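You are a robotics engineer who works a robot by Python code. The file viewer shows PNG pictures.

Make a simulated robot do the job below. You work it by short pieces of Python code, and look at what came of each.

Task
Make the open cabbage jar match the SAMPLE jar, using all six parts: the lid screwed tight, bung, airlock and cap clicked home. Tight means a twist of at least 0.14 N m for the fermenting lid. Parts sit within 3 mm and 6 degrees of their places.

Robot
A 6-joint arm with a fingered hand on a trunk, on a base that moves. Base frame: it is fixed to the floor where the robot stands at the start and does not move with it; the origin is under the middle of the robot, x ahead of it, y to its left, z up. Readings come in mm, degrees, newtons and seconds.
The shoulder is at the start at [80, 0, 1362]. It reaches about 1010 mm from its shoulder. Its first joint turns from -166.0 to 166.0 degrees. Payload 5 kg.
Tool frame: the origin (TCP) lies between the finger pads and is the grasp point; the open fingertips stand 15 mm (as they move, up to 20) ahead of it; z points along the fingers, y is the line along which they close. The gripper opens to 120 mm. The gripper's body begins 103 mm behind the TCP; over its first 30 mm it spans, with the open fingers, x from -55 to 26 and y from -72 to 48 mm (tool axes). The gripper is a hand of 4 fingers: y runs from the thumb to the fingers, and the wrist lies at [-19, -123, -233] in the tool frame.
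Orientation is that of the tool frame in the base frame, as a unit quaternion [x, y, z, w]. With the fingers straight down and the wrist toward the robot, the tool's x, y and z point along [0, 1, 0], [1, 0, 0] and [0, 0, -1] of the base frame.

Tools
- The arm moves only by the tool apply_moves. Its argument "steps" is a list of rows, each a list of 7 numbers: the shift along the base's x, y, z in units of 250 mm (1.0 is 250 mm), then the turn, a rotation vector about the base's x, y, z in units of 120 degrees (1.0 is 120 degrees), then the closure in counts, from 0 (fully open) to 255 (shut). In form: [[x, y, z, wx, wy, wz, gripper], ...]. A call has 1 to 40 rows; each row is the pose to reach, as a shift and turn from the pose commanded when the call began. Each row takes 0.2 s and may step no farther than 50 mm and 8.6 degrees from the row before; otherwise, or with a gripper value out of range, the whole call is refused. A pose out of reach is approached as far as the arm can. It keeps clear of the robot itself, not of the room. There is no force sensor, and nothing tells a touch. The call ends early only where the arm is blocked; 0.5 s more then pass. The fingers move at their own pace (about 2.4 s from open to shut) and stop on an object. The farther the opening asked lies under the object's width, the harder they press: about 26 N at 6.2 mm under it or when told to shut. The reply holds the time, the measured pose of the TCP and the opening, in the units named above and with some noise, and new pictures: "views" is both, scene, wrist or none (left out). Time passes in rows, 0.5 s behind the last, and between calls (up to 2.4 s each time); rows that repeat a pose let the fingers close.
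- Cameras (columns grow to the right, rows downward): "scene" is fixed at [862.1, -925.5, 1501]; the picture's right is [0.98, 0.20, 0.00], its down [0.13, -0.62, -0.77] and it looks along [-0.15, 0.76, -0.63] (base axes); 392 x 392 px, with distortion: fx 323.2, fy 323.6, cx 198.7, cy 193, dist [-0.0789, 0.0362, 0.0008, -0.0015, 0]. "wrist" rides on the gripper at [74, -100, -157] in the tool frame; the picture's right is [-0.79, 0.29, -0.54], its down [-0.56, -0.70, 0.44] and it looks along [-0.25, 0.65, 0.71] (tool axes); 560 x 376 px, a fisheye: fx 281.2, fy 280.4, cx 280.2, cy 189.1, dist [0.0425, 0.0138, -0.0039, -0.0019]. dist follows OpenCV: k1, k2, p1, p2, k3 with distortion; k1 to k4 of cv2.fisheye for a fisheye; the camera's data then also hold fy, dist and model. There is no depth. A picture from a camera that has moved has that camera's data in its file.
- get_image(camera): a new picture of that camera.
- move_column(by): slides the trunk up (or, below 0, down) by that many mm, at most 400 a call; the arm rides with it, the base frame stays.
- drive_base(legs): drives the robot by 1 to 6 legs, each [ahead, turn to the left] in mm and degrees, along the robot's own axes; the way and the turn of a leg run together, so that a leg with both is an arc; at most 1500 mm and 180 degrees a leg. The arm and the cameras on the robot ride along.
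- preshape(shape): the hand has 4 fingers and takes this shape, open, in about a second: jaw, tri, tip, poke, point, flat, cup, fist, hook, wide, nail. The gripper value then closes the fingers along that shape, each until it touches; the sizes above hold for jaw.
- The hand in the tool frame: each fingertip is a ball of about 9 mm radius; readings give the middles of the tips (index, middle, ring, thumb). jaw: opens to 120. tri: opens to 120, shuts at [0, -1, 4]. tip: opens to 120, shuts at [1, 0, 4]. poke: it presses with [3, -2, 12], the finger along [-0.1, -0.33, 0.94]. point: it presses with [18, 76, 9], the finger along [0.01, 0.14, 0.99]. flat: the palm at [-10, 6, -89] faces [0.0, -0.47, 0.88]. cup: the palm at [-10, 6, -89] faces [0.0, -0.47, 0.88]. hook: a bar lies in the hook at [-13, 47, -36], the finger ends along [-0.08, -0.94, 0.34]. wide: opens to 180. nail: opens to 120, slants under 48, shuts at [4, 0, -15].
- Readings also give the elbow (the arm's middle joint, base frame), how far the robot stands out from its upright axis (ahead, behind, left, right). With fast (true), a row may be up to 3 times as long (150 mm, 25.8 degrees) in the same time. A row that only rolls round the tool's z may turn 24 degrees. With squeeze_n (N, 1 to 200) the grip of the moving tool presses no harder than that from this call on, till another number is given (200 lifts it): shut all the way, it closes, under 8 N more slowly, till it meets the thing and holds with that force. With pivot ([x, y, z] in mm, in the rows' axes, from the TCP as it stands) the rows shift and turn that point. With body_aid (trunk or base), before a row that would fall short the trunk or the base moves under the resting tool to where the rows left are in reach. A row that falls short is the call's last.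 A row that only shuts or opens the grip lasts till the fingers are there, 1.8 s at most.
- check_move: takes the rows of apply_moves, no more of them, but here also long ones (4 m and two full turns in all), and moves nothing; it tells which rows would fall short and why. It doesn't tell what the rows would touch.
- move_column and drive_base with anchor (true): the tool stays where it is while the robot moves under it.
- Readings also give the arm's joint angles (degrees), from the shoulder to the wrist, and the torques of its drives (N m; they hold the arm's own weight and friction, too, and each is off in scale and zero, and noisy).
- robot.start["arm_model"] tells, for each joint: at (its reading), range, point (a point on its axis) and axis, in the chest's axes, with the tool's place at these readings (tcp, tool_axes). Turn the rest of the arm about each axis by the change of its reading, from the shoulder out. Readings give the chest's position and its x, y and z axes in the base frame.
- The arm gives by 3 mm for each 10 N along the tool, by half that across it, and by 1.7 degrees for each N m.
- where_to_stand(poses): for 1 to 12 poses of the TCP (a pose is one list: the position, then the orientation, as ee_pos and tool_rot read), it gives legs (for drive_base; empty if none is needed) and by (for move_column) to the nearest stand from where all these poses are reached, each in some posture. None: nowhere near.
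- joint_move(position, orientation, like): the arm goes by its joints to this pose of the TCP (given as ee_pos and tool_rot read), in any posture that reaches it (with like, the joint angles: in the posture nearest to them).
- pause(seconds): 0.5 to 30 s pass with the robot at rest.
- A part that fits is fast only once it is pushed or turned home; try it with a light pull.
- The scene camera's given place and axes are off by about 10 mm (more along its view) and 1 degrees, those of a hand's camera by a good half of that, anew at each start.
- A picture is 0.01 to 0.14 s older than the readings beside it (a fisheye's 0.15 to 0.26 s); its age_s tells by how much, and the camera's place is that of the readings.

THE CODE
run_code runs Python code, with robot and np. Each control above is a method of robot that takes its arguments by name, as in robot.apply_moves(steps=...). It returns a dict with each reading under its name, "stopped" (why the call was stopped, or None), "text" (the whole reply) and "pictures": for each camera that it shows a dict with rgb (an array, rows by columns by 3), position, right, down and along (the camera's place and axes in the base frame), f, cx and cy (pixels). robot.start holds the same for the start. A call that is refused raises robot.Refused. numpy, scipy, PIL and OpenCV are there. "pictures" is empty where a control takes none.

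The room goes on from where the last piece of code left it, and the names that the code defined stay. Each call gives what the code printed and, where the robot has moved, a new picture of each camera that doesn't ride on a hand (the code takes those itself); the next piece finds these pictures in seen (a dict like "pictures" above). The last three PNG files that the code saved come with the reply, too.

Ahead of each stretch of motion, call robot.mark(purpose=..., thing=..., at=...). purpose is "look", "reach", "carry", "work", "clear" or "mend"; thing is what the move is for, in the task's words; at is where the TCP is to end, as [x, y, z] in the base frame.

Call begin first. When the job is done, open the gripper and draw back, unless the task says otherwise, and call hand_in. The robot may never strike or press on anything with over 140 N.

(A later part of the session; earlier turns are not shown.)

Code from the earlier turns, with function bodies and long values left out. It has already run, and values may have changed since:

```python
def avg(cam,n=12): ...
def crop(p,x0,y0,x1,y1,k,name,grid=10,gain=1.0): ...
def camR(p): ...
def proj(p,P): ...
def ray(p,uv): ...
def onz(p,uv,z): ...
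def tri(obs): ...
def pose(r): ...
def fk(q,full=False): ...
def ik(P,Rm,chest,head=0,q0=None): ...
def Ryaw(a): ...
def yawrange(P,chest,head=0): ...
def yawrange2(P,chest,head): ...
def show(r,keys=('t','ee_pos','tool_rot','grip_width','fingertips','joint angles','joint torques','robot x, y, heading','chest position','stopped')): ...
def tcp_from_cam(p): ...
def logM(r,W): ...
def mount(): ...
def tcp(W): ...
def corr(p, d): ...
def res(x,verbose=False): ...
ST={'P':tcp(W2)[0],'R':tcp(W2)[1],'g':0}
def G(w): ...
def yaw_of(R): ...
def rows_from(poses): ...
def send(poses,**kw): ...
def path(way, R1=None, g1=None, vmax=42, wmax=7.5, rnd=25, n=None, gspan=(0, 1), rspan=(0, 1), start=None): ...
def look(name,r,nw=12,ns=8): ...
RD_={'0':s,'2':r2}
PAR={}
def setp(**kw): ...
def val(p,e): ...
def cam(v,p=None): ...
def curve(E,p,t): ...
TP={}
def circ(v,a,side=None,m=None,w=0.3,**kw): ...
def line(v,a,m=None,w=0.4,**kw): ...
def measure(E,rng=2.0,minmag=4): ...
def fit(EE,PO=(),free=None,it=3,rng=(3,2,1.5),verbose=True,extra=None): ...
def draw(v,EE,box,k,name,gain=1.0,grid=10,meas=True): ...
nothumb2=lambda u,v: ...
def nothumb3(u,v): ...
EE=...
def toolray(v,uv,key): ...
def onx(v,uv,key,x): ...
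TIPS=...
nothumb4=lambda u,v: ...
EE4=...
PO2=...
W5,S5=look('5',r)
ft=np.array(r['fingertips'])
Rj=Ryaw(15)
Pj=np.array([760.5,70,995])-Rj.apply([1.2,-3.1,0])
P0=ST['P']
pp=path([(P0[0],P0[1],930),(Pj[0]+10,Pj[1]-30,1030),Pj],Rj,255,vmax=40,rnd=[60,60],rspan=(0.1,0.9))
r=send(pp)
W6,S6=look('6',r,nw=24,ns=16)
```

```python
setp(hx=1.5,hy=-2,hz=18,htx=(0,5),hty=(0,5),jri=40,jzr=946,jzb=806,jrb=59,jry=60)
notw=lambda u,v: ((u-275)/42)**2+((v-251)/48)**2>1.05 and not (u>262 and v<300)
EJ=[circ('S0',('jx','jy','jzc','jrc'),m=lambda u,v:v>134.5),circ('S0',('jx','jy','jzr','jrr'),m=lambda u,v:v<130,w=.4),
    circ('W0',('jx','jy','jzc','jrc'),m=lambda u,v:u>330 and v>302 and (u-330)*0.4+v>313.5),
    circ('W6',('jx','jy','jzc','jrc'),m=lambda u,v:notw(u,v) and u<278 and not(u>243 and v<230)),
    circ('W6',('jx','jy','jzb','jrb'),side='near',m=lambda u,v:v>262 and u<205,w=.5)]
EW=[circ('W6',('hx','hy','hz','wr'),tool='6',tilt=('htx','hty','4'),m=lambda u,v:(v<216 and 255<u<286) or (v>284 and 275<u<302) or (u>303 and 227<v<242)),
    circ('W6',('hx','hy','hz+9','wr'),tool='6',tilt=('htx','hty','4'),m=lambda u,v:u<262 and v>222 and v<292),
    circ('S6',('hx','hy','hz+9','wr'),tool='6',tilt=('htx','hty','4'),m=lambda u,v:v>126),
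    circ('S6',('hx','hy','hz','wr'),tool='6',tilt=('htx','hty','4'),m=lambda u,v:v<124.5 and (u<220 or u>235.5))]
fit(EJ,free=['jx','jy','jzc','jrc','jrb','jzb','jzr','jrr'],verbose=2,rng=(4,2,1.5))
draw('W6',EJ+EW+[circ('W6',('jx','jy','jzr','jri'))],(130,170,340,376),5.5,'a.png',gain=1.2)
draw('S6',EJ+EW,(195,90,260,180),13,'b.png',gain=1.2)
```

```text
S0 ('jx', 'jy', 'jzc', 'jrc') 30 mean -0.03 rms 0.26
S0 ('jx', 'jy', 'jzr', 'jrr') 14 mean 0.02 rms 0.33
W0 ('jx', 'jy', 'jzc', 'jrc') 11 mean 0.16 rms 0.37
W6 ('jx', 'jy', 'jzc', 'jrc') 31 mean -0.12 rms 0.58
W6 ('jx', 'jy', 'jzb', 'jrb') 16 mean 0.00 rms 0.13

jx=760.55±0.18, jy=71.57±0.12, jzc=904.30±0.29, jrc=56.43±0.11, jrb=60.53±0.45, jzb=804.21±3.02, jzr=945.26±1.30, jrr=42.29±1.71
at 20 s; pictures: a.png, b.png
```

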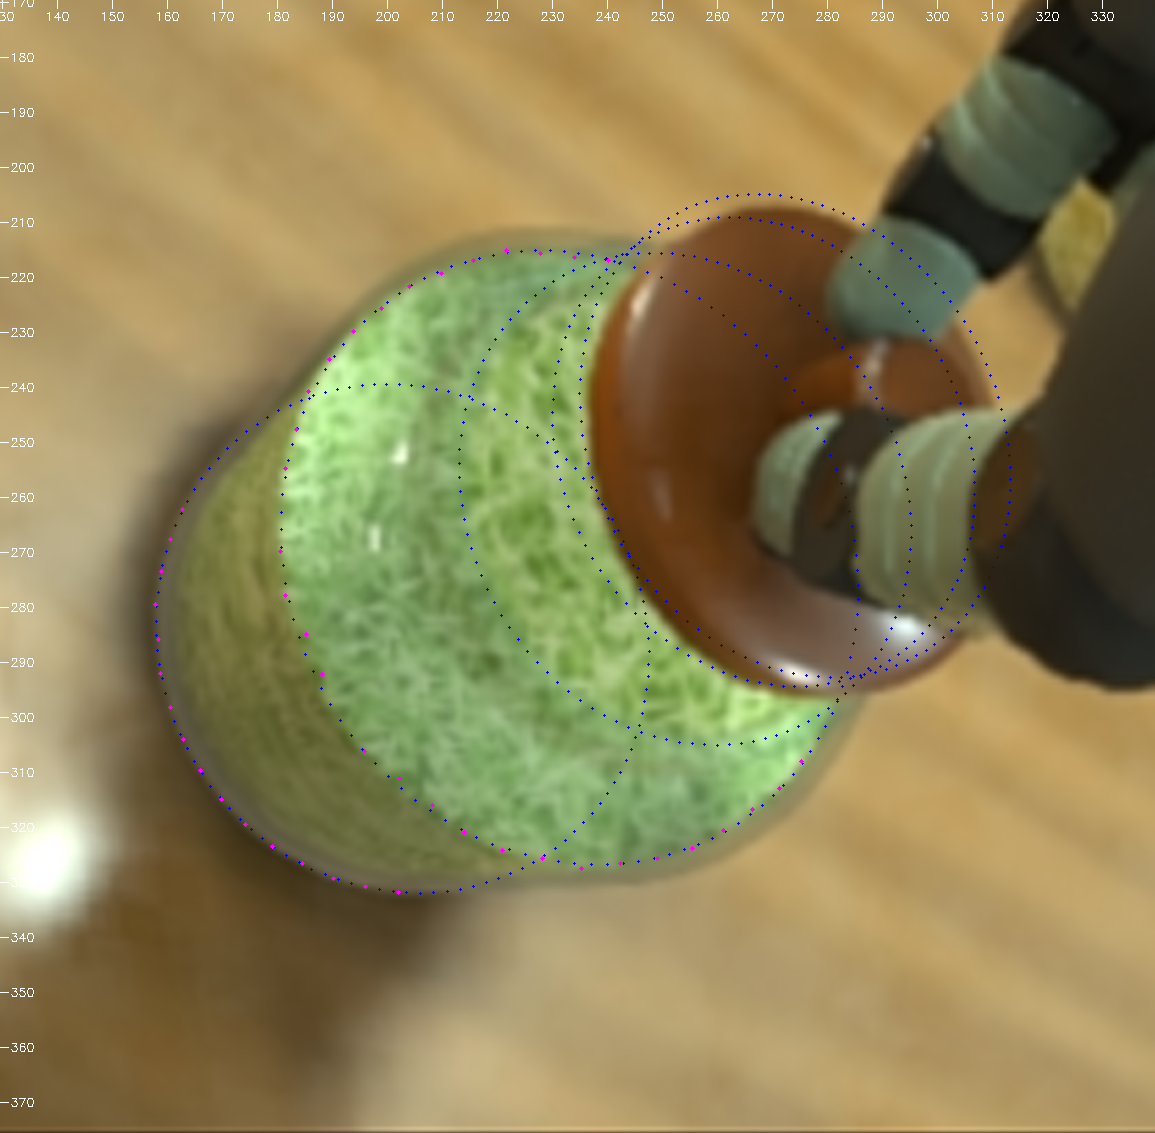

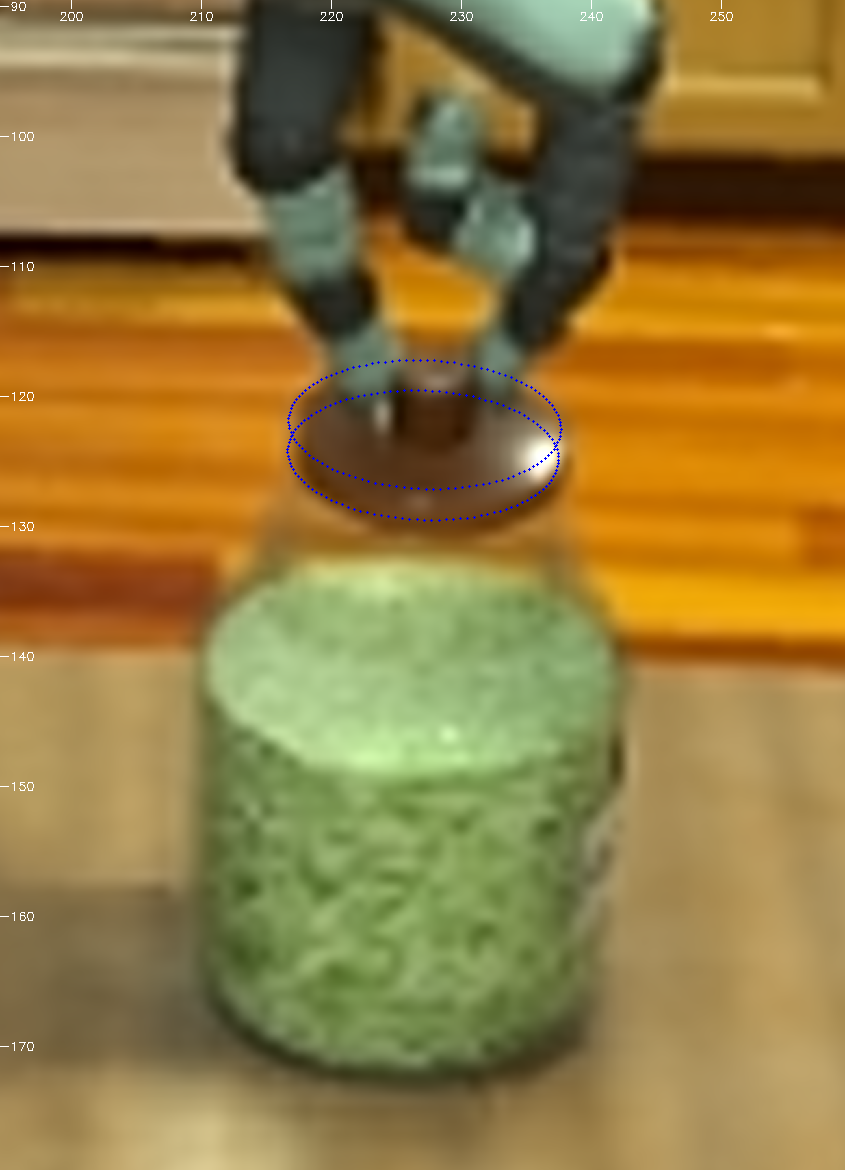

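```python
setp(wr2=35.5,wz2=815)
EB=[circ('W4',('wx','wy','wz2','wr2'),side='near',m=lambda u,v:u<255),circ('W3',('wx','wy','wz2','wr2'),side='near',m=lambda u,v:u<255),circ('S0',('wx','wy','wz2','wr2'),side='near'),circ('W0',('wx','wy','wz2','wr2'),side='near')]
fit(EB,free=['wr2','wz2'],verbose=2,rng=(1.5,1,1))
setp(hx=-1,hy=-1.5,hz=19,htx=(0,8),hty=(5,8))
dz='hz+wz-wz2'
tl=('htx','hty','4')
EW=[circ('W6',('hx','hy','hz','wr'),tool='6',tilt=tl,m=lambda u,v:(v<216 and 268<u<286) or (v>284 and 290<u<302) or (u>303 and 227<v<242)),
    circ('W6',('hx','hy',dz,'wr2'),tool='6',tilt=tl,m=lambda u,v:u<272 and v>212 ),
    circ('S6',('hx','hy',dz,'wr2'),tool='6',tilt=tl,m=lambda u,v:v>125.5),
    circ('S6',('hx','hy','hz','wr'),tool='6',tilt=tl,m=lambda u,v:v<124 and (u<220 or u>235.5)),
    circ('W6',('hx','hy','hz+wz-wzb','wrk'),tool='6',tilt=tl,m=lambda u,v:u<280 and v<244,w=.6,minmag=2)]
fit(EW,free=['hx','hy','hz','htx','hty'],verbose=2,rng=(4,3,2,1.5),it=4)
draw('W6',EW+[circ('W6',('hx','hy','hz+wz-wzk','wrk-0.7'),tool='6',tilt=tl)],(225,195,325,305),10,'a.png',gain=1.5)
draw('S6',EW,(205,100,250,140),20,'b.png',gain=1.3)
```

```text
W4 ('wx', 'wy', 'wz2', 'wr2') 15 mean 0.01 rms 0.35
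W3 ('wx', 'wy', 'wz2', 'wr2') 17 mean -0.06 rms 0.40
S0 ('wx', 'wy', 'wz2', 'wr2') 14 mean -0.06 rms 0.27
W0 ('wx', 'wy', 'wz2', 'wr2') 10 mean -0.11 rms 0.12

wr2=34.99±0.16, wz2=812.48±0.38
W6 ('hx', 'hy', 'hz', 'wr') 10 mean 0.02 rms 0.19
W6 ('hx', 'hy', 'hz+wz-wz2', 'wr2') 19 mean -0.15 rms 0.37
S6 ('hx', 'hy', 'hz+wz-wz2', 'wr2') 10 mean 0.07 rms 0.60
S6 ('hx', 'hy', 'hz', 'wr') 8 mean 0.44 rms 0.36
W6 ('hx', 'hy', 'hz+wz-wzb', 'wrk') 6 mean -0.21 rms 0.26

hx=-3.90±0.21, hy=-1.56±0.21, hz=17.29±0.37, htx=3.65±0.35, hty=7.18±0.48
at 20 s; pictures: a.png, b.png
```

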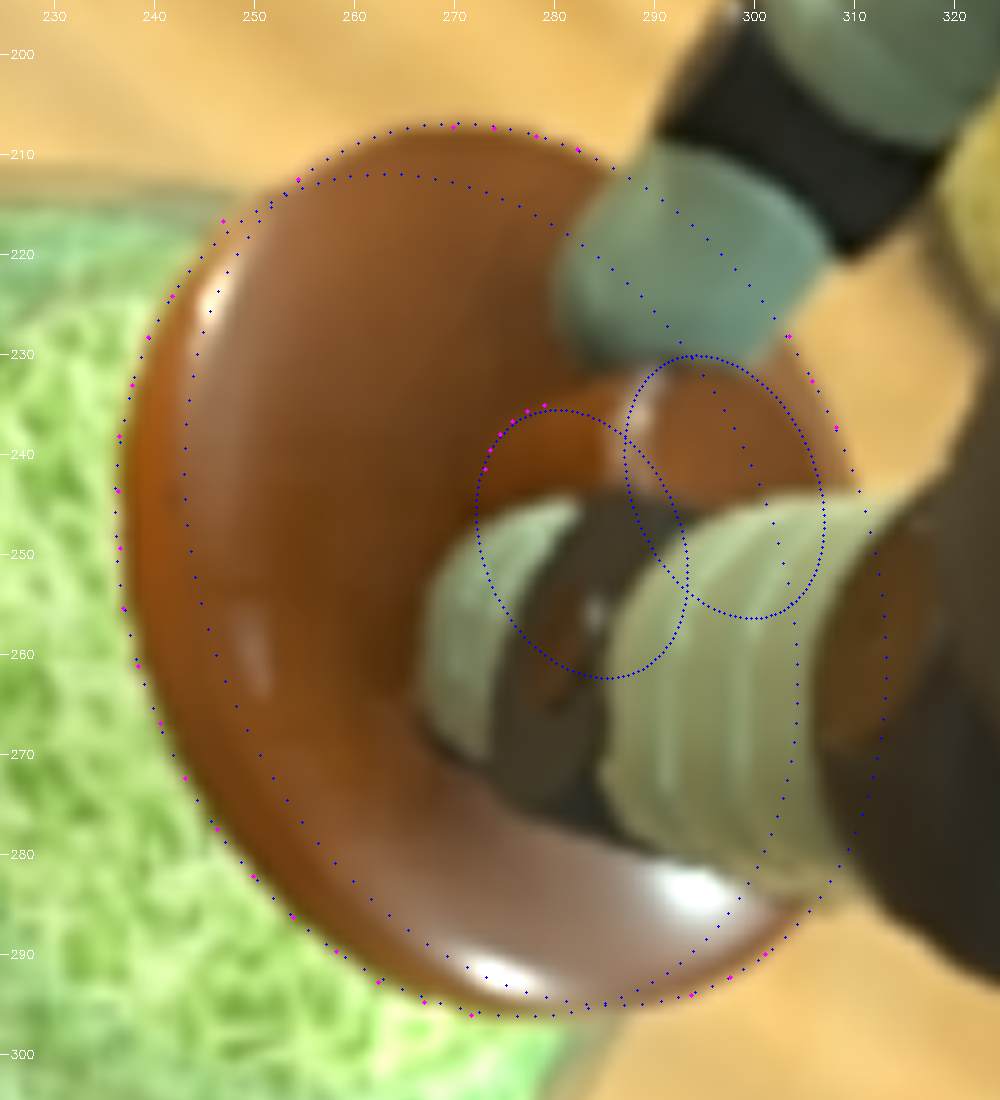

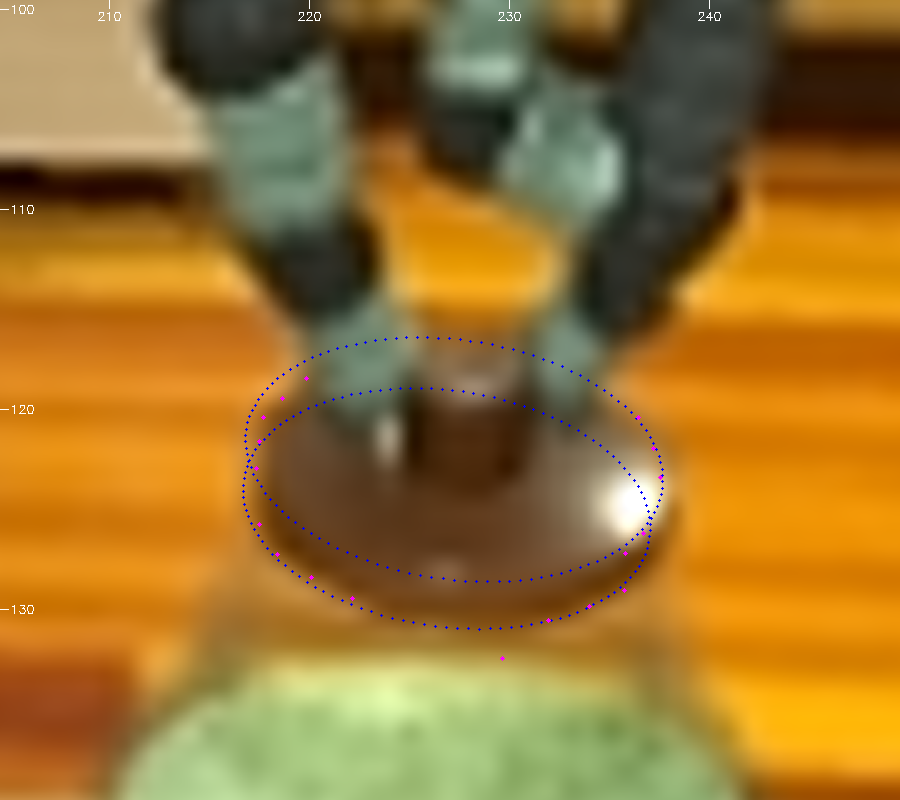

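```python
ft6=RD_['6']['fingertips']
EW[2]['m']=lambda u,v:v>125.5 and abs(u-229.5)>1
ALL=EE+EE4+EB+EJ+EW
FREE=[k for k in PAR if k[0]!='s' and k not in('ztab','jri','jry')]
fit(ALL,PO2+TIPS,free=FREE,rng=(1.5,1.5),it=2,verbose=1)
for E in EJ+EW:
    M=E['meas']; e=((proj(cam(E['v']),curve(E,PAR,M[:,0]))-M[:,1:3])*M[:,3:5]).sum(1); print(E['v'],E['a'],e.round(1))
Q=curve(EW[1],PAR,np.linspace(0,2*np.pi,60,endpoint=False)); print('weight bottom centre',Q.mean(0),Q[:,2].min())
Q=curve(EW[0],PAR,np.linspace(0,2*np.pi,60,endpoint=False)); print('weight top centre',Q.mean(0))
```

```text
S0 (231.5, 235.8) [-0.06  0.16]; W0 (426.7, 322.8) [0.31 0.06]; S0 (240.0, 265.8) [ 0.06 -0.02]; W0 (431.3, 321.7) [ 0.08 -0.57]; S0 (274.5, 262.3) [0.03 0.19]; W0 (432.3, 294.3) [-0.08 -0.17]; S0 (263.3, 306.3) [-0.19  0.07]; W0 (452.0, 313.2) [ 0.15 -0.17]; S0 (203.1, 293.8) [ 0.03 -0.26]; W0 (450.4, 351.3) [0.07 0.08]; S0 (223.2, 237.3) [-0.22  0.23]; W0 (406.7, 330.3) [-0.26 -0.22]; S0 (310.5, 266.5) [-0.15  0.26]; W0 (420.5, 267.0) [0.05 0.2 ]; S0 (182.8, 310.5) [ 0.43 -0.29]; W0 (444.5, 365.8) [-0.46  0.56]; S0 (226.3, 269.5) [-0.34 -0.28]; W0 (435, 333.2) [-0.03 -0.38]; S0 (190.8, 302.2) [0.18 0.07]; W0 (449.5, 360) [-0.22  0.28]; W2 (142.2, 358.7) [0.1  0.26]; W2 (177.3, 323.5) [-0.29 -0.14]; W2 (152.0, 274.2) [-0.1  -0.04]; W2 (230.2, 267.7) [-0.09  0.09]; W2 (120.6, 225.4) [-0.02 -0.07]; W2 (265.3, 357.2) [ 0.37 -0.12]; W2 (195.8, 339.4) [ 0.13 -0.11]; W2 (247.8, 233.0) [ 0.11 -0.34]; S0 (288.6, 354.4) [-0.23 -0.15]; W3 (253.5, 257.2) [-0.05  0.09]; W3 (362.7, 313.7) [-0.23 -0.14]; W3 (247.7, 358.8) [-0.03 -0.15]; W3 (237.3, 174.3) [-0.7  0.2]; W4 (279.5, 243.4) [ 0.   -0.37]; W4 (274.8, 358.7) [-0.43 -0.25]; W4 (255, 156) [ 0.45 -0.33]; S0 (187.3, 51.7) [0.73 0.13]; S0 (249.3, 160.3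) [0.25 0.5 ]; S0 (298.2, 202.3) [0.17 0.08]; S0 (261.2, 255.3) [-0.05  0.74]; W4 (298.2, 209.0) [0.07 0.57]; W4 (274.5, 279) [2.65 3.02]; W2 (299.8, 170) [1.04 0.63]; W2 (319, 183.8) [0.02 0.52]; W2 (257.5, 330) [0.98 1.69]; 
ds0=-0.71±1.93, dw0=-5.73±0.44, ds1=1.51±1.75, dw1=2.47±0.55, ds2=4.38±1.17, dw2=-6.73±0.60, ds3=-0.59±0.10, dw3=-0.69±0.03, ds4=0.07±0.12, dw4=-0.31±0.02, ds5=0.47±0.10, dw5=0.09±0.04, zt=810.05±1.11, wx=947.01±0.39, wy=-386.65±0.46, wzk=840.55±0.98, lx=924.02±0.34, ly=-519.41±0.53, lzb=846.06±0.84, cx=862.02±0.29, cy=-404.49±0.43, cz=829.83±0.88, fx=829.58±0.31, fy=-332.52±0.40, fz=857.61±0.88, bx=786.47±0.35, by=-511.83±0.51, bz=846.14±0.95, t1x=804.26±1.26, t1y=-299.09±1.81, t2x=1044.60±0.81, t2y=-358.95±0.71, t3x=985.94±0.97, t3y=-600.60±1.05, t4x=745.12±0.93, t4y=-541.63±1.11, r1x=828.32±0.77, r1y=-424.40±0.89, r2x=761.89±1.14, r2y=-531.64±1.38, rz=833.36±1.39, wr=35.45±0.15, wz=822.90±0.85, wrk=10.86±0.16, wzb=824.90±0.93, lr=48.71±0.07, lz=829.78±0.86, lrb=21.59±0.11, lrh=7.95±0.08, cr=21.15±0.06, fr=10.89±0.09, br=14.00±0.17, brh=4.82±0.24, jx=759.64±0.43, jy=71.86±0.40, jzc=905.42±0.91, jrc=56.09±0.15, jrb=60.11±0.46, jzr=946.48±1.41, jrr=42.02±1.23, hx=-3.36±0.52, hy=-2.26±0.44, hz=16.22±0.96, htx=3.72±0.45, hty=7.43±0.50, jzb=806.68±3.15, wr2=35.01±0.17, wz2=813.12±0.91
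S0 ('jx', 'jy', 'jzc', 'jrc') [-0.1 -0.2  0.1  0.1  0.1  0.3  0.3  0.2  0.1  0.1  0.  -0.2 -0.4 -0.2
  0.   0.1 -0.  -0.   0.3  0.3  0.   0.3  0.  -0.2  0.1  0.1  0.5 -0.
  0.3  0.1]
S0 ('jx', 'jy', 'jzr', 'jrr') [-0.6  0.4 -0.  -0.2 -0.3  0.  -0.  -0.1 -0.2  0.2  0.5  0.9 -0.1 -0.1]
W0 ('jx', 'jy', 'jzc', 'jrc') [-0.6 -0.6 -0.1  0.1 -0.1  0.   0.2  0.1  0.3  0.4  0.3]
W6 ('jx', 'jy', 'jzc', 'jrc') [-0.  -0.7 -0.4  0.5 -0.  -0.4 -0.  -0.3  0.2  0.3  0.6  0.   0.1 -0.
  0.2 -0.3 -1.4 -1.3 -0.   0.4 -0.2  0.8  0.8  0.2  0.2 -0.4 -0.4 -0.1
 -0.2]
W6 ('jx', 'jy', 'jzb', 'jrb') [ 0.1 -0.   0.   0.3 -0.2  0.1 -0.1 -0.1 -0.1  0.   0.1  0.1 -0.1  0.1
 -0.2 -0. ]
W6 ('hx', 'hy', 'hz', 'wr') [ 0.5  0.3  0.2  0.  -0.3  0.  -0.1  0.1  0.1 -0.1]
W6 ('hx', 'hy', 'hz+wz-wz2', 'wr2') [-0.   0.2 -0.8 -1.1 -0.7 -0.3 -0.1 -0.3  0.1  0.   0.1  0.  -0.   0.1
 -0.  -0.1  0.3  0.3 -0.1  0. ]
S6 ('hx', 'hy', 'hz+wz-wz2', 'wr2') [ 0.6  1.1 -0.2  0.1  0.   0.2  0.1 -0.   0.1]
S6 ('hx', 'hy', 'hz', 'wr') [-0.1  0.3  0.3 -0.   0.4  0.4  0.7  0.5]
W6 ('hx', 'hy', 'hz+wz-wzb', 'wrk') [ 0.3 -0.1 -0.1 -0.2 -0.2 -0.4 -0. ]
weight bottom centre [760.87892337  69.5739338  969.33539434] 964.2706343172742
weight top centre [761.80182061  68.50100778 979.01185427]
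at 20 s; pictures: none, as the robot has not moved
```

```python
Pd=ST['P']+np.array([-1.3,2.4,0]); Pd[2]=935.5
robot.mark(purpose='carry',thing='weight',at=[float(v) for v in Pd.round()])
pp=path([(Pd[0],Pd[1],980),Pd],vmax=14,rnd=8)
r=send(pp); show(r)
W7,S7=look('7',r,nw=24,ns=16); TP['7']=tcp(W7)
crop(W7,170,160,350,340,6,'a.png',gain=1.2)
crop(S7,195,90,260,180,13,'b.png',grid=5)
```

```text
t 21.3
ee_pos [761.6, 73.3, 934.5]
tool_rot [0.608, 0.794, 0.0, 0.001]
grip_width 16.0
fingertips [[3.3, 14.1, 3.4], [-11.3, -3.2, -70.6], [-33.0, -5.3, -76.8], [1.1, -17.7, 3.5]]
joint angles [-82.1, 11.7, 0.0, 97.2, -13.7, -74.4, 21.8]
joint torques [0.58, 18.4, -0.52, 7.92, -0.86, 0.76, -0.18]
robot x, y, heading [229.1, -195.0, -44.8]
chest position [230.6, -197.0, 1484.4]
stopped None
tcp(cam) [761.8  72.9 934.1] cmd [762.5  72.  935.5] rot err [ 0.01 -0.16  0.14] yaw 15.1
at 21 s; pictures: scene, a.png, b.png
```

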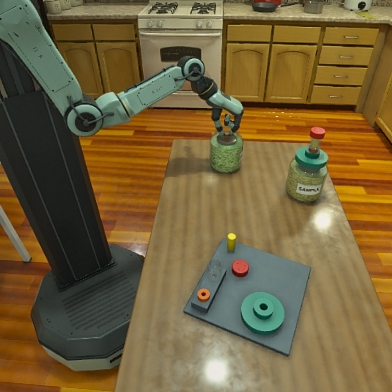

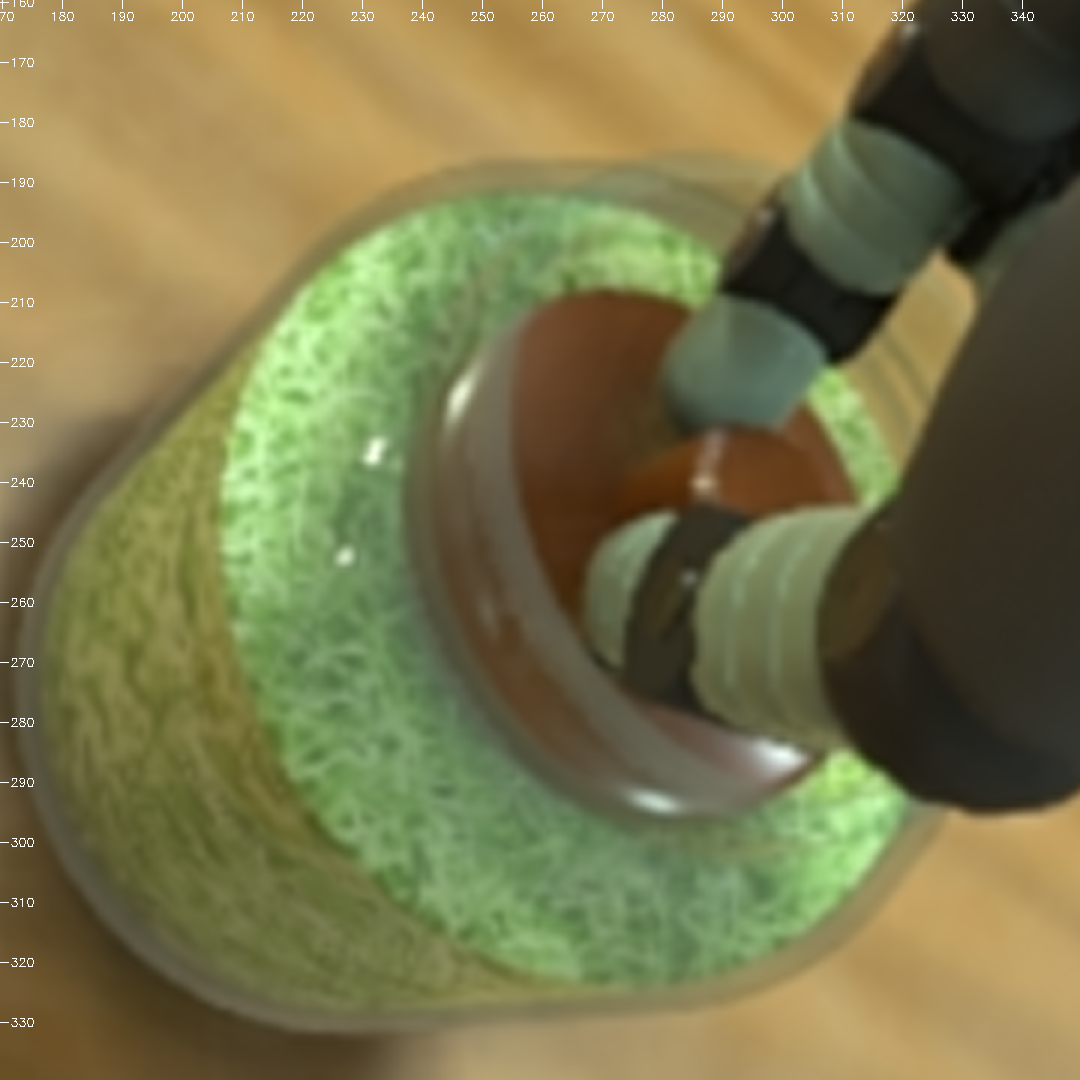

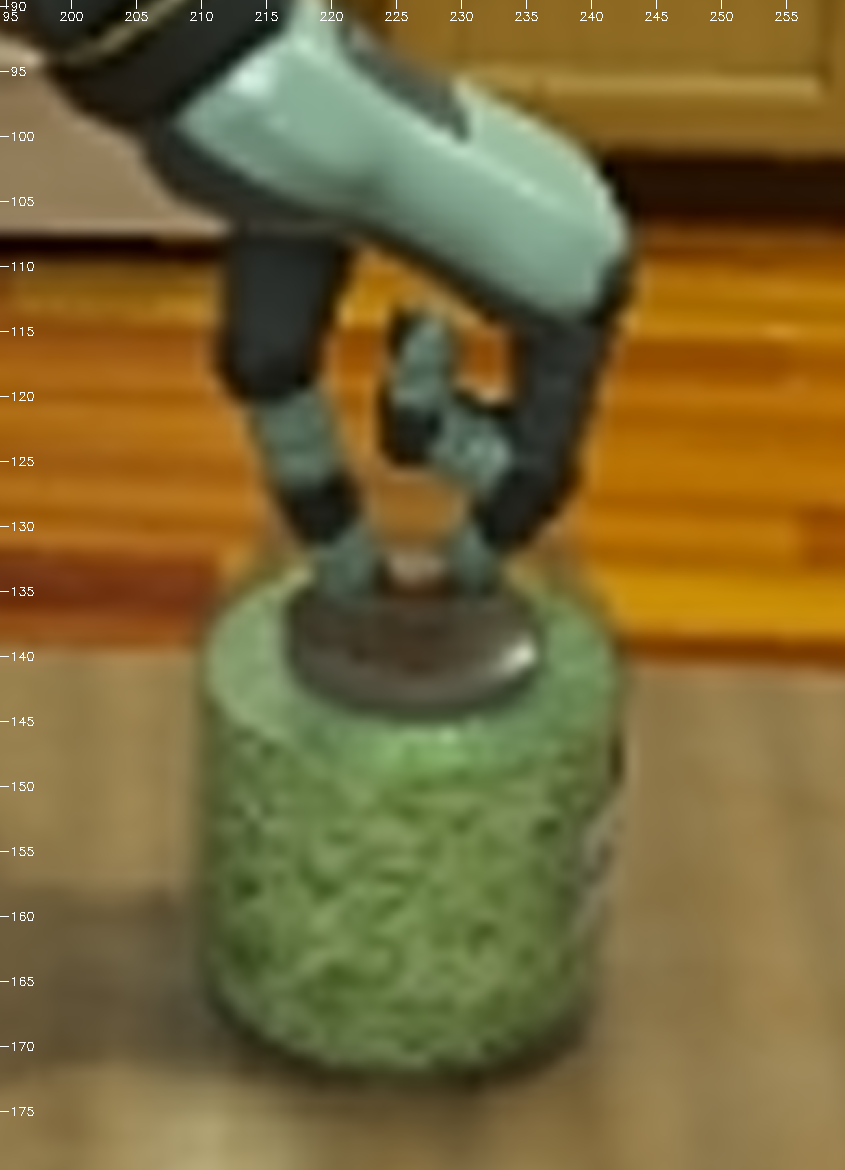

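```python
tl=('h7tx','h7ty','4'); setp(h7x=PAR['hx'],h7y=PAR['hy'],h7z=PAR['hz'],h7tx=(3,8),h7ty=(5,8),jri=39.5)
EW7=[circ('W7',('h7x','h7y','h7z','wr'),tool='7',tilt=tl,m=lambda u,v:(v<216 and 268<u<286) or (v>284 and 298<u<304) or (u>303 and 227<v<242)),
    circ('W7',('h7x','h7y','h7z+wz-wz2','wr2'),tool='7',tilt=tl,m=lambda u,v:u<272 and v>209 ,w=.5),
    circ('S7',('h7x','h7y','h7z+wz-wz2','wr2'),tool='7',tilt=tl,m=lambda u,v:v>140),
    circ('S7',('h7x','h7y','h7z','wr'),tool='7',tilt=tl,m=lambda u,v:134<v<139 and (u<218.5 or u>233.5))]
EJ7=[circ('W7',('jx','jy','jzc','jrc'),m=lambda u,v:(u<285) or (v>295) or (u>308 and 222<v<238)),
     circ('W7',('jx','jy','jzb','jrb'),side='near',m=lambda u,v:v>252 and u<232,w=.5),
     circ('W7',('jx','jy','jzr','jri'),m=lambda u,v:(u<268 and 212<v<268) or (276<u<294 and v>275),minmag=2),
     circ('W7',('jx','jy','jzr','jrr'),m=lambda u,v:(275<u<300 and v<195),minmag=1.5)]
fit(EJ+EJ7+EW7,free=['jx','jy','jzc','jrc','jrb','jzb','jzr','jrr','jri','h7x','h7y','h7z','h7tx','h7ty'],verbose=2,rng=(3,2,1.5))
Q=curve(EW7[1],PAR,np.linspace(0,2*np.pi,60,endpoint=False)); print('weight bottom centre',Q.mean(0),Q[:,2].min())
draw('W7',EW7+EJ7,(170,160,350,340),6,'a.png',gain=1.2); draw('S7',EW7,(205,115,250,155),20,'b.png',gain=1.3)
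```

```text
S0 ('jx', 'jy', 'jzc', 'jrc') 30 mean 0.13 rms 0.24
S0 ('jx', 'jy', 'jzr', 'jrr') 13 mean 0.18 rms 0.30
W0 ('jx', 'jy', 'jzc', 'jrc') 12 mean -0.12 rms 0.19
W6 ('jx', 'jy', 'jzc', 'jrc') 25 mean 0.00 rms 0.82
W6 ('jx', 'jy', 'jzb', 'jrb') 16 mean 0.34 rms 0.56
W7 ('jx', 'jy', 'jzc', 'jrc') 32 mean 0.02 rms 0.55
W7 ('jx', 'jy', 'jzb', 'jrb') 16 mean -0.23 rms 0.31
W7 ('jx', 'jy', 'jzr', 'jri') 11 mean 0.00 rms 0.18
W7 ('jx', 'jy', 'jzr', 'jrr') 4 mean -0.13 rms 0.35
W7 ('h7x', 'h7y', 'h7z', 'wr') 7 mean 0.00 rms 0.08
W7 ('h7x', 'h7y', 'h7z+wz-wz2', 'wr2') 18 mean -0.08 rms 0.81
S7 ('h7x', 'h7y', 'h7z+wz-wz2', 'wr2') 10 mean 0.07 rms 0.27
S7 ('h7x', 'h7y', 'h7z', 'wr') 7 mean 0.13 rms 0.51

jx=759.36±0.17, jy=70.77±0.09, jzc=905.33±0.24, jrc=55.54±0.10, jrb=60.09±0.31, jzb=809.09±1.67, jzr=947.05±0.60, jrr=41.01±0.34, jri=38.57±0.37, h7x=-3.69±0.24, h7y=-3.33±0.38, h7z=13.40±0.51, h7tx=4.74±0.42, h7ty=5.75±0.61
weight bottom centre [757.59745641  69.94968997 911.04467253] 906.5852900155691
at 21 s; pictures: a.png, b.png
```

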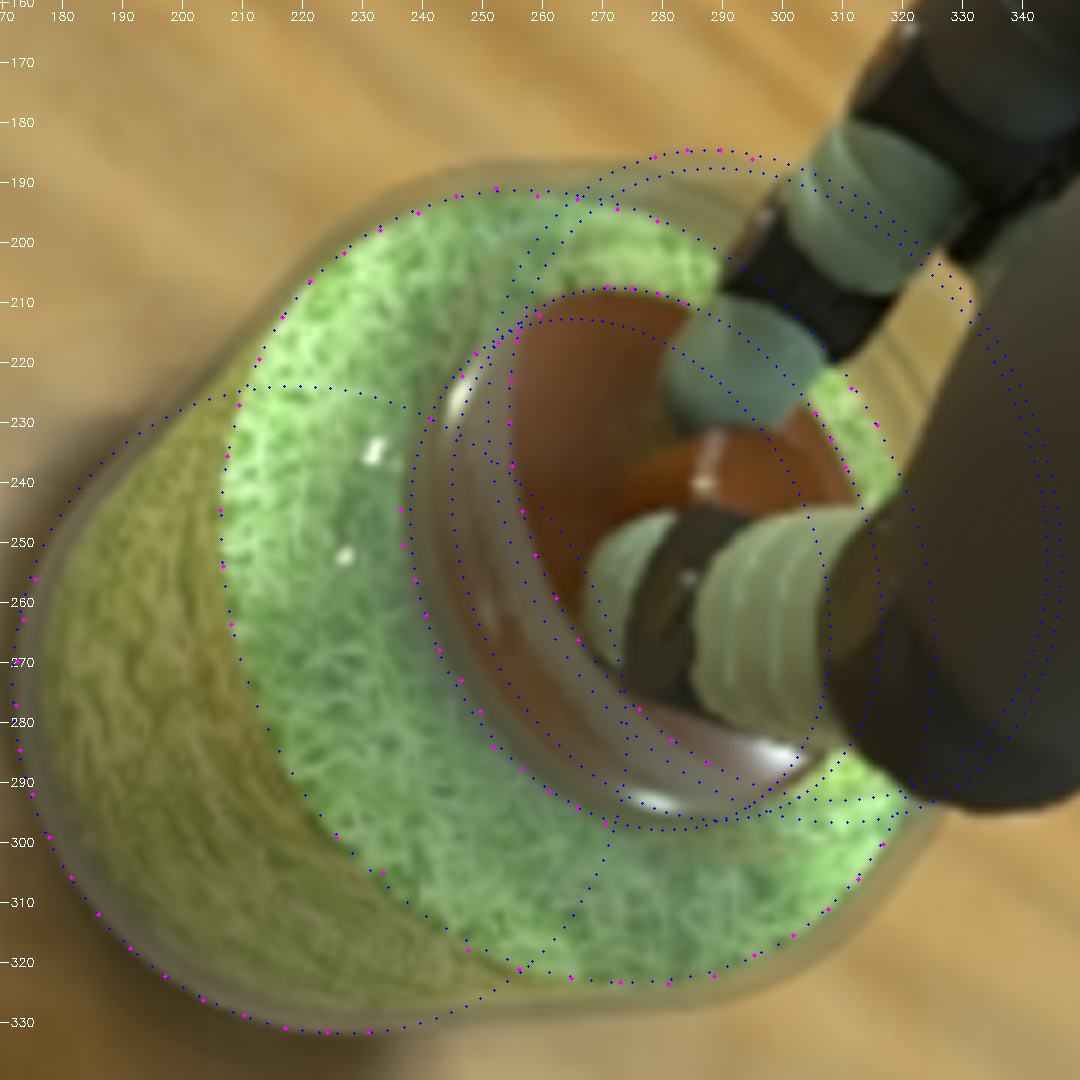

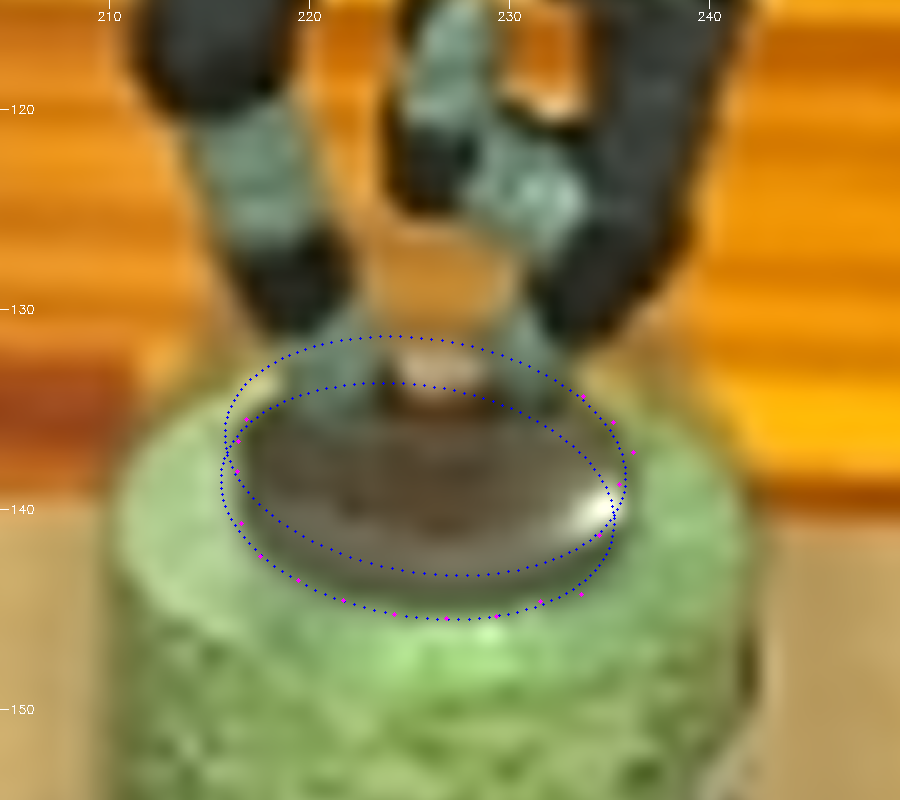

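```python
robot.mark(purpose='clear',thing='weight',at=[762,72,1000])
P0=ST['P'].copy(); R0=ST['R']
pp=[(P0,R0,G(27)),(P0,R0,G(27)),(P0,R0,G(27))]
pp+=path([P0+[0,0,68]],R0,G(27),n=6,start=pp[-1])
r=send(pp); show(r)
W8,S8=look('8',r,nw=24,ns=16); TP['8']=tcp(W8)
crop(W8,140,190,320,350,6,'a.png',gain=1.2)
crop(S8,195,90,260,180,13,'b.png',grid=5)
```

```text
t 24.4
ee_pos [761.9, 71.9, 1002.6]
tool_rot [0.608, 0.794, 0.001, 0.0]
grip_width 28.6
fingertips [[1.7, 23.4, 4.7], [-11.1, -4.0, -56.0], [-32.3, -8.5, -66.1], [0.4, -23.8, 4.8]]
joint angles [-82.0, 14.6, 0.0, 105.4, -13.1, -85.0, 19.1]
joint torques [-0.81, 19.4, -0.4, 6.45, -0.4, 0.58, -0.19]
robot x, y, heading [229.1, -195.0, -44.8]
chest position [230.9, -197.1, 1484.3]
stopped None
tcp(cam) [ 762.2   72.2 1002.1] cmd [ 762.5   72.  1003.5] rot err [ 0.08 -0.1   0.16] yaw 15.2
at 24 s; pictures: scene, a.png, b.png
```

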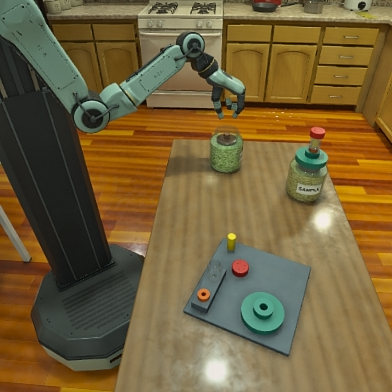

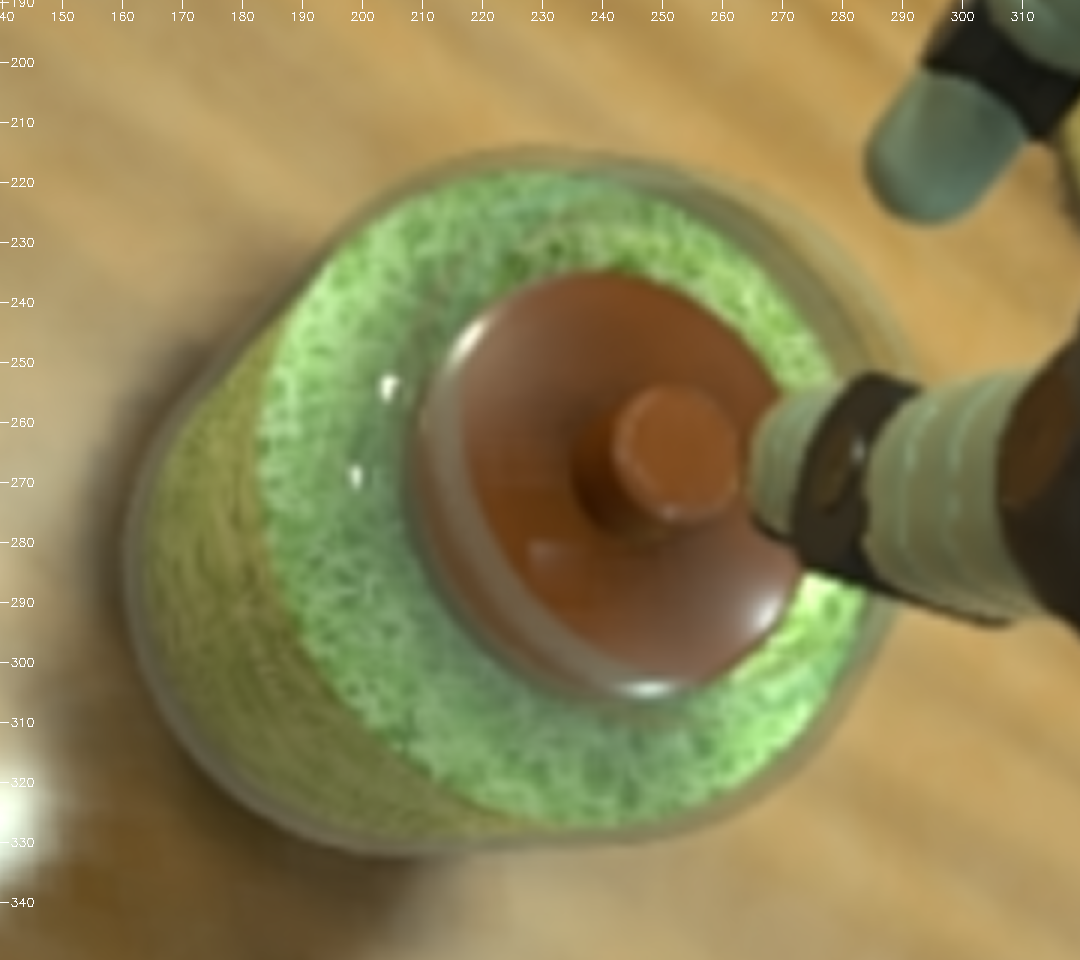

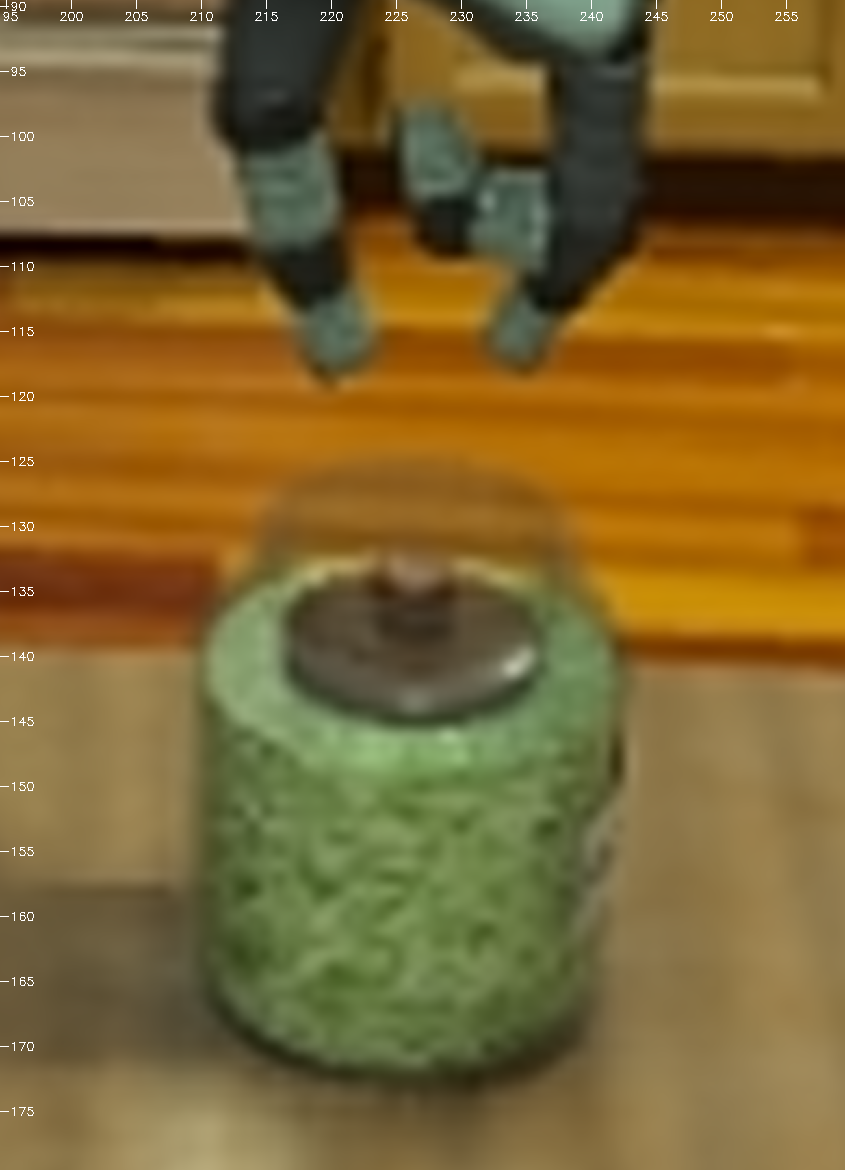

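```python
setp(ux=759.5,uy=70.5,uz=905.4,j8x=759.4,j8y=71,j8z=905.4)
nt8=lambda u,v: not(u>261 and 249<v<292)
EU=[circ('W8',('ux','uy','uz+wz-zt','wr'),side='far',m=lambda u,v:nt8(u,v) and u>226 and v<302),
    circ('W8',('ux','uy','uz+wz2-zt','wr2'),side='near',m=lambda u,v:u<235 and v>250,w=.6),
    circ('W8',('ux','uy','uz+wzb-zt','wrk'),side='near',m=lambda u,v:u<246,w=.5),
    circ('S8',('ux','uy','uz+wz2-zt','wr2'),m=lambda u,v:v>140.5),circ('S8',('ux','uy','uz+wz-zt','wr'),m=lambda u,v:v<138.5 and abs(u-226.5)>4.5)]
EJ8=[circ('W8',('j8x','j8y','j8z','jrc'),m=nt8),circ('S8',('j8x','j8y','j8z','jrc'),m=lambda u,v:v>134.5),
     circ('W8',('j8x','j8y','jzr','jri'),m=lambda u,v:(u<245 and v>252),minmag=2),
     circ('W8',('j8x','j8y','jzr','jrr'),m=lambda u,v:(258<u<291 and v<249),minmag=1.5),
     circ('S8',('j8x','j8y','jzr','jrr'),m=lambda u,v:v<130,w=.4)]
fit(EU+EJ8,[('W8',('ux','uy','uz+wzk-zt'),(252.6,265.2),.4,None)],free=['ux','uy','uz','j8x','j8y','j8z','jrc','jzr','jrr','jri'],verbose=2,rng=(3,2,1.5))
draw('W8',EU+EJ8,(140,190,320,350),6,'a.png',gain=1.2)
ft8=np.array(r['fingertips']); print(proj(cam('W8'),TP['8'][0]+TP['8'][1].apply(ft8)),proj(cam('S8'),TP['8'][0]+TP['8'][1].apply(ft8)))
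```

```text
W8 ('ux', 'uy', 'uz+wz-zt', 'wr') 13 mean -0.02 rms 0.43
W8 ('ux', 'uy', 'uz+wz2-zt', 'wr2') 15 mean 0.09 rms 0.59
W8 ('ux', 'uy', 'uz+wzb-zt', 'wrk') 13 mean 0.07 rms 0.21
S8 ('ux', 'uy', 'uz+wz2-zt', 'wr2') 12 mean -0.29 rms 0.45
S8 ('ux', 'uy', 'uz+wz-zt', 'wr') 9 mean -0.11 rms 0.24
W8 ('j8x', 'j8y', 'j8z', 'jrc') 38 mean -0.02 rms 0.49
S8 ('j8x', 'j8y', 'j8z', 'jrc') 26 mean -0.00 rms 0.37
W8 ('j8x', 'j8y', 'jzr', 'jri') 10 mean -0.00 rms 0.10
W8 ('j8x', 'j8y', 'jzr', 'jrr') 6 mean -0.10 rms 0.35
S8 ('j8x', 'j8y', 'jzr', 'jrr') 13 mean 0.46 rms 0.33
W8 (252.6, 265.2) [-0.21  0.19]; 
ux=759.49±0.19, uy=68.39±0.13, uz=904.90±0.32, j8x=759.13±0.16, j8y=70.63±0.10, j8z=906.48±0.29, jrc=55.69±0.09, jzr=948.63±0.94, jrr=37.47±0.74, jri=37.93±0.42
[[295.47633275 215.46753975]
 [358.73884545 224.26822396]
 [393.60332362 241.86682828]
 [279.19420448 267.98019983]] [[234.76250195 116.50444919]
 [228.11404145 101.48382205]
 [227.8010346  101.33653247]
 [220.95355323 117.18990148]]
at 24 s; pictures: a.png
```

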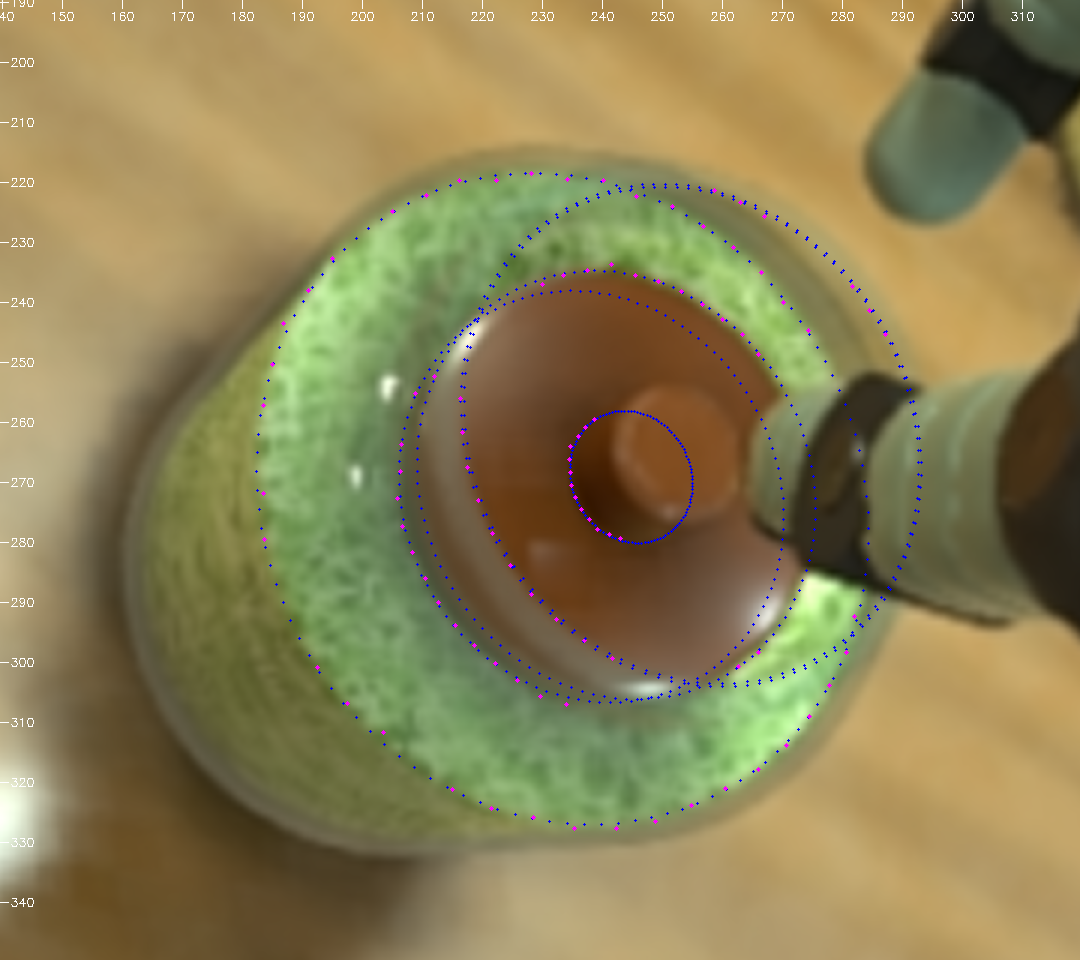

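```python
ET=[circ('W4',('cx','cy','zt','cr'),side='near',w=.5),circ('W3',('cx','cy','zt','cr'),side='near',w=.5),circ('S0',('cx','cy','zt','cr'),side='near',w=.5),
    circ('W3',('lx','ly','zt','lr'),side='near',m=lambda u,v:v>308,w=.5),circ('S0',('lx','ly','zt','lr'),side='near',w=.5),circ('W4',('lx','ly','zt','lr'),side='near',m=lambda u,v:v>313,w=.5),
    line('S0',('t2x','t2y','zt','t1x','t1y','zt'),m=lambda u,v:238<u<265 or u>287),line('W2',('t2x','t2y','zt','t3x','t3y','zt')),line('W3',('t2x','t2y','zt','t3x','t3y','zt'),m=lambda u,v:u<275),
    line('W4',('t2x','t2y','zt','t3x','t3y','zt'),m=lambda u,v:u<290),line('S0',('t4x','t4y','zt','t1x','t1y','zt'),m=lambda u,v:v>280 or v<255),line('S0',('t4x','t4y','zt','t3x','t3y','zt')),line('S0',('t2x','t2y','zt','t3x','t3y','zt'))]
fit(ET,PO2,free=['zt','t1x','t1y','t2x','t2y','t3x','t3y','t4x','t4y'],verbose=False)
print(PAR['zt'])
for E in ET:
    M=E['meas']; e=((proj(cam(E['v']),curve(E,PAR,M[:,0]))-M[:,1:3])*M[:,3:5]).sum(1); print(E['v'],E['a'],e.mean().round(2),e.std().round(2))
PAR['zt']=810.05
# same height for weight and cabbage, wrist only / both
setp(j8r=60,j8zs=912,j8zb=809)
Eside=[line('W8',('j8x+j8r*0.52','j8y+j8r*0.854','825','j8x+j8r*0.52','j8y+j8r*0.854','895'))]
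C=cam('W8'); d=np.array([759.2,70.7])-C['position'][:2]; D=np.linalg.norm(d); d/=D; n_=np.array([-d[1],d[0]]); sn=60/D; cs=np.sqrt(1-sn*sn)
Eside=[]
for sg in (1,-1):
    e=-d*sn+sg*n_*cs
    Eside.append(line('W8',(f'j8x+j8r*{e[0]}',f'j8y+j8r*{e[1]}','820',f'j8x+j8r*{e[0]}',f'j8y+j8r*{e[1]}','900'),w=.3,minmag=2))
Eside.append(circ('W8',('j8x','j8y','j8zb','j8r'),side='near',w=.4))
for dzz in (-1,0,1):
    fit(EU+EJ8[:2]+Eside,[('W8',('ux','uy','uz+wzk-zt'),(252.6,265.2),.4,None)],free=['ux','uy','uz','j8x','j8y','j8z','jrc','j8r','j8zb'],verbose=1,rng=(1.5,1.5),it=2,extra=lambda p:[(p['uz']-p['j8z']-dzz)/0.02])
draw('W8',EU+EJ8[:2]+Eside,(140,190,320,350),6,'a.png',gain=1.2)
```

```text
811.9404917051705
W4 ('cx', 'cy', 'zt', 'cr') -0.25 0.11
W3 ('cx', 'cy', 'zt', 'cr') 0.28 0.19
S0 ('cx', 'cy', 'zt', 'cr') -0.04 0.1
W3 ('lx', 'ly', 'zt', 'lr') 0.03 0.36
S0 ('lx', 'ly', 'zt', 'lr') -0.02 0.4
W4 ('lx', 'ly', 'zt', 'lr') -0.1 0.3
S0 ('t2x', 't2y', 'zt', 't1x', 't1y', 'zt') -0.03 0.31
W2 ('t2x', 't2y', 'zt', 't3x', 't3y', 'zt') -0.13 0.5
W3 ('t2x', 't2y', 'zt', 't3x', 't3y', 'zt') -0.7 0.1
W4 ('t2x', 't2y', 'zt', 't3x', 't3y', 'zt') 0.53 0.03
S0 ('t4x', 't4y', 'zt', 't1x', 't1y', 'zt') -0.06 0.29
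S0 ('t4x', 't4y', 'zt', 't3x', 't3y', 'zt') 0.01 0.09
S0 ('t2x', 't2y', 'zt', 't3x', 't3y', 'zt') 0.11 0.29
W8 (252.6, 265.2) [-0.2  0.2]; 
ux=759.43±0.16, uy=68.40±0.13, uz=905.00±0.24, j8x=759.31±0.15, j8y=70.36±0.09, j8z=906.00±0.24, jrc=55.81±0.09, j8r=59.41±0.13, j8zb=805.47±1.19
W8 (252.6, 265.2) [-0.15  0.23]; 
ux=759.21±0.17, uy=68.45±0.13, uz=905.45±0.27, j8x=759.55±0.16, j8y=70.29±0.10, j8z=905.45±0.27, jrc=55.92±0.09, j8r=59.56±0.13, j8zb=805.02±1.20
W8 (252.6, 265.2) [-0.1   0.26]; 
ux=759.00±0.18, uy=68.49±0.13, uz=905.84±0.29, j8x=759.82±0.18, j8y=70.16±0.10, j8z=904.84±0.29, jrc=56.05±0.10, j8r=59.66±0.14, j8zb=804.02±1.21
at 24 s; pictures: a.png
```

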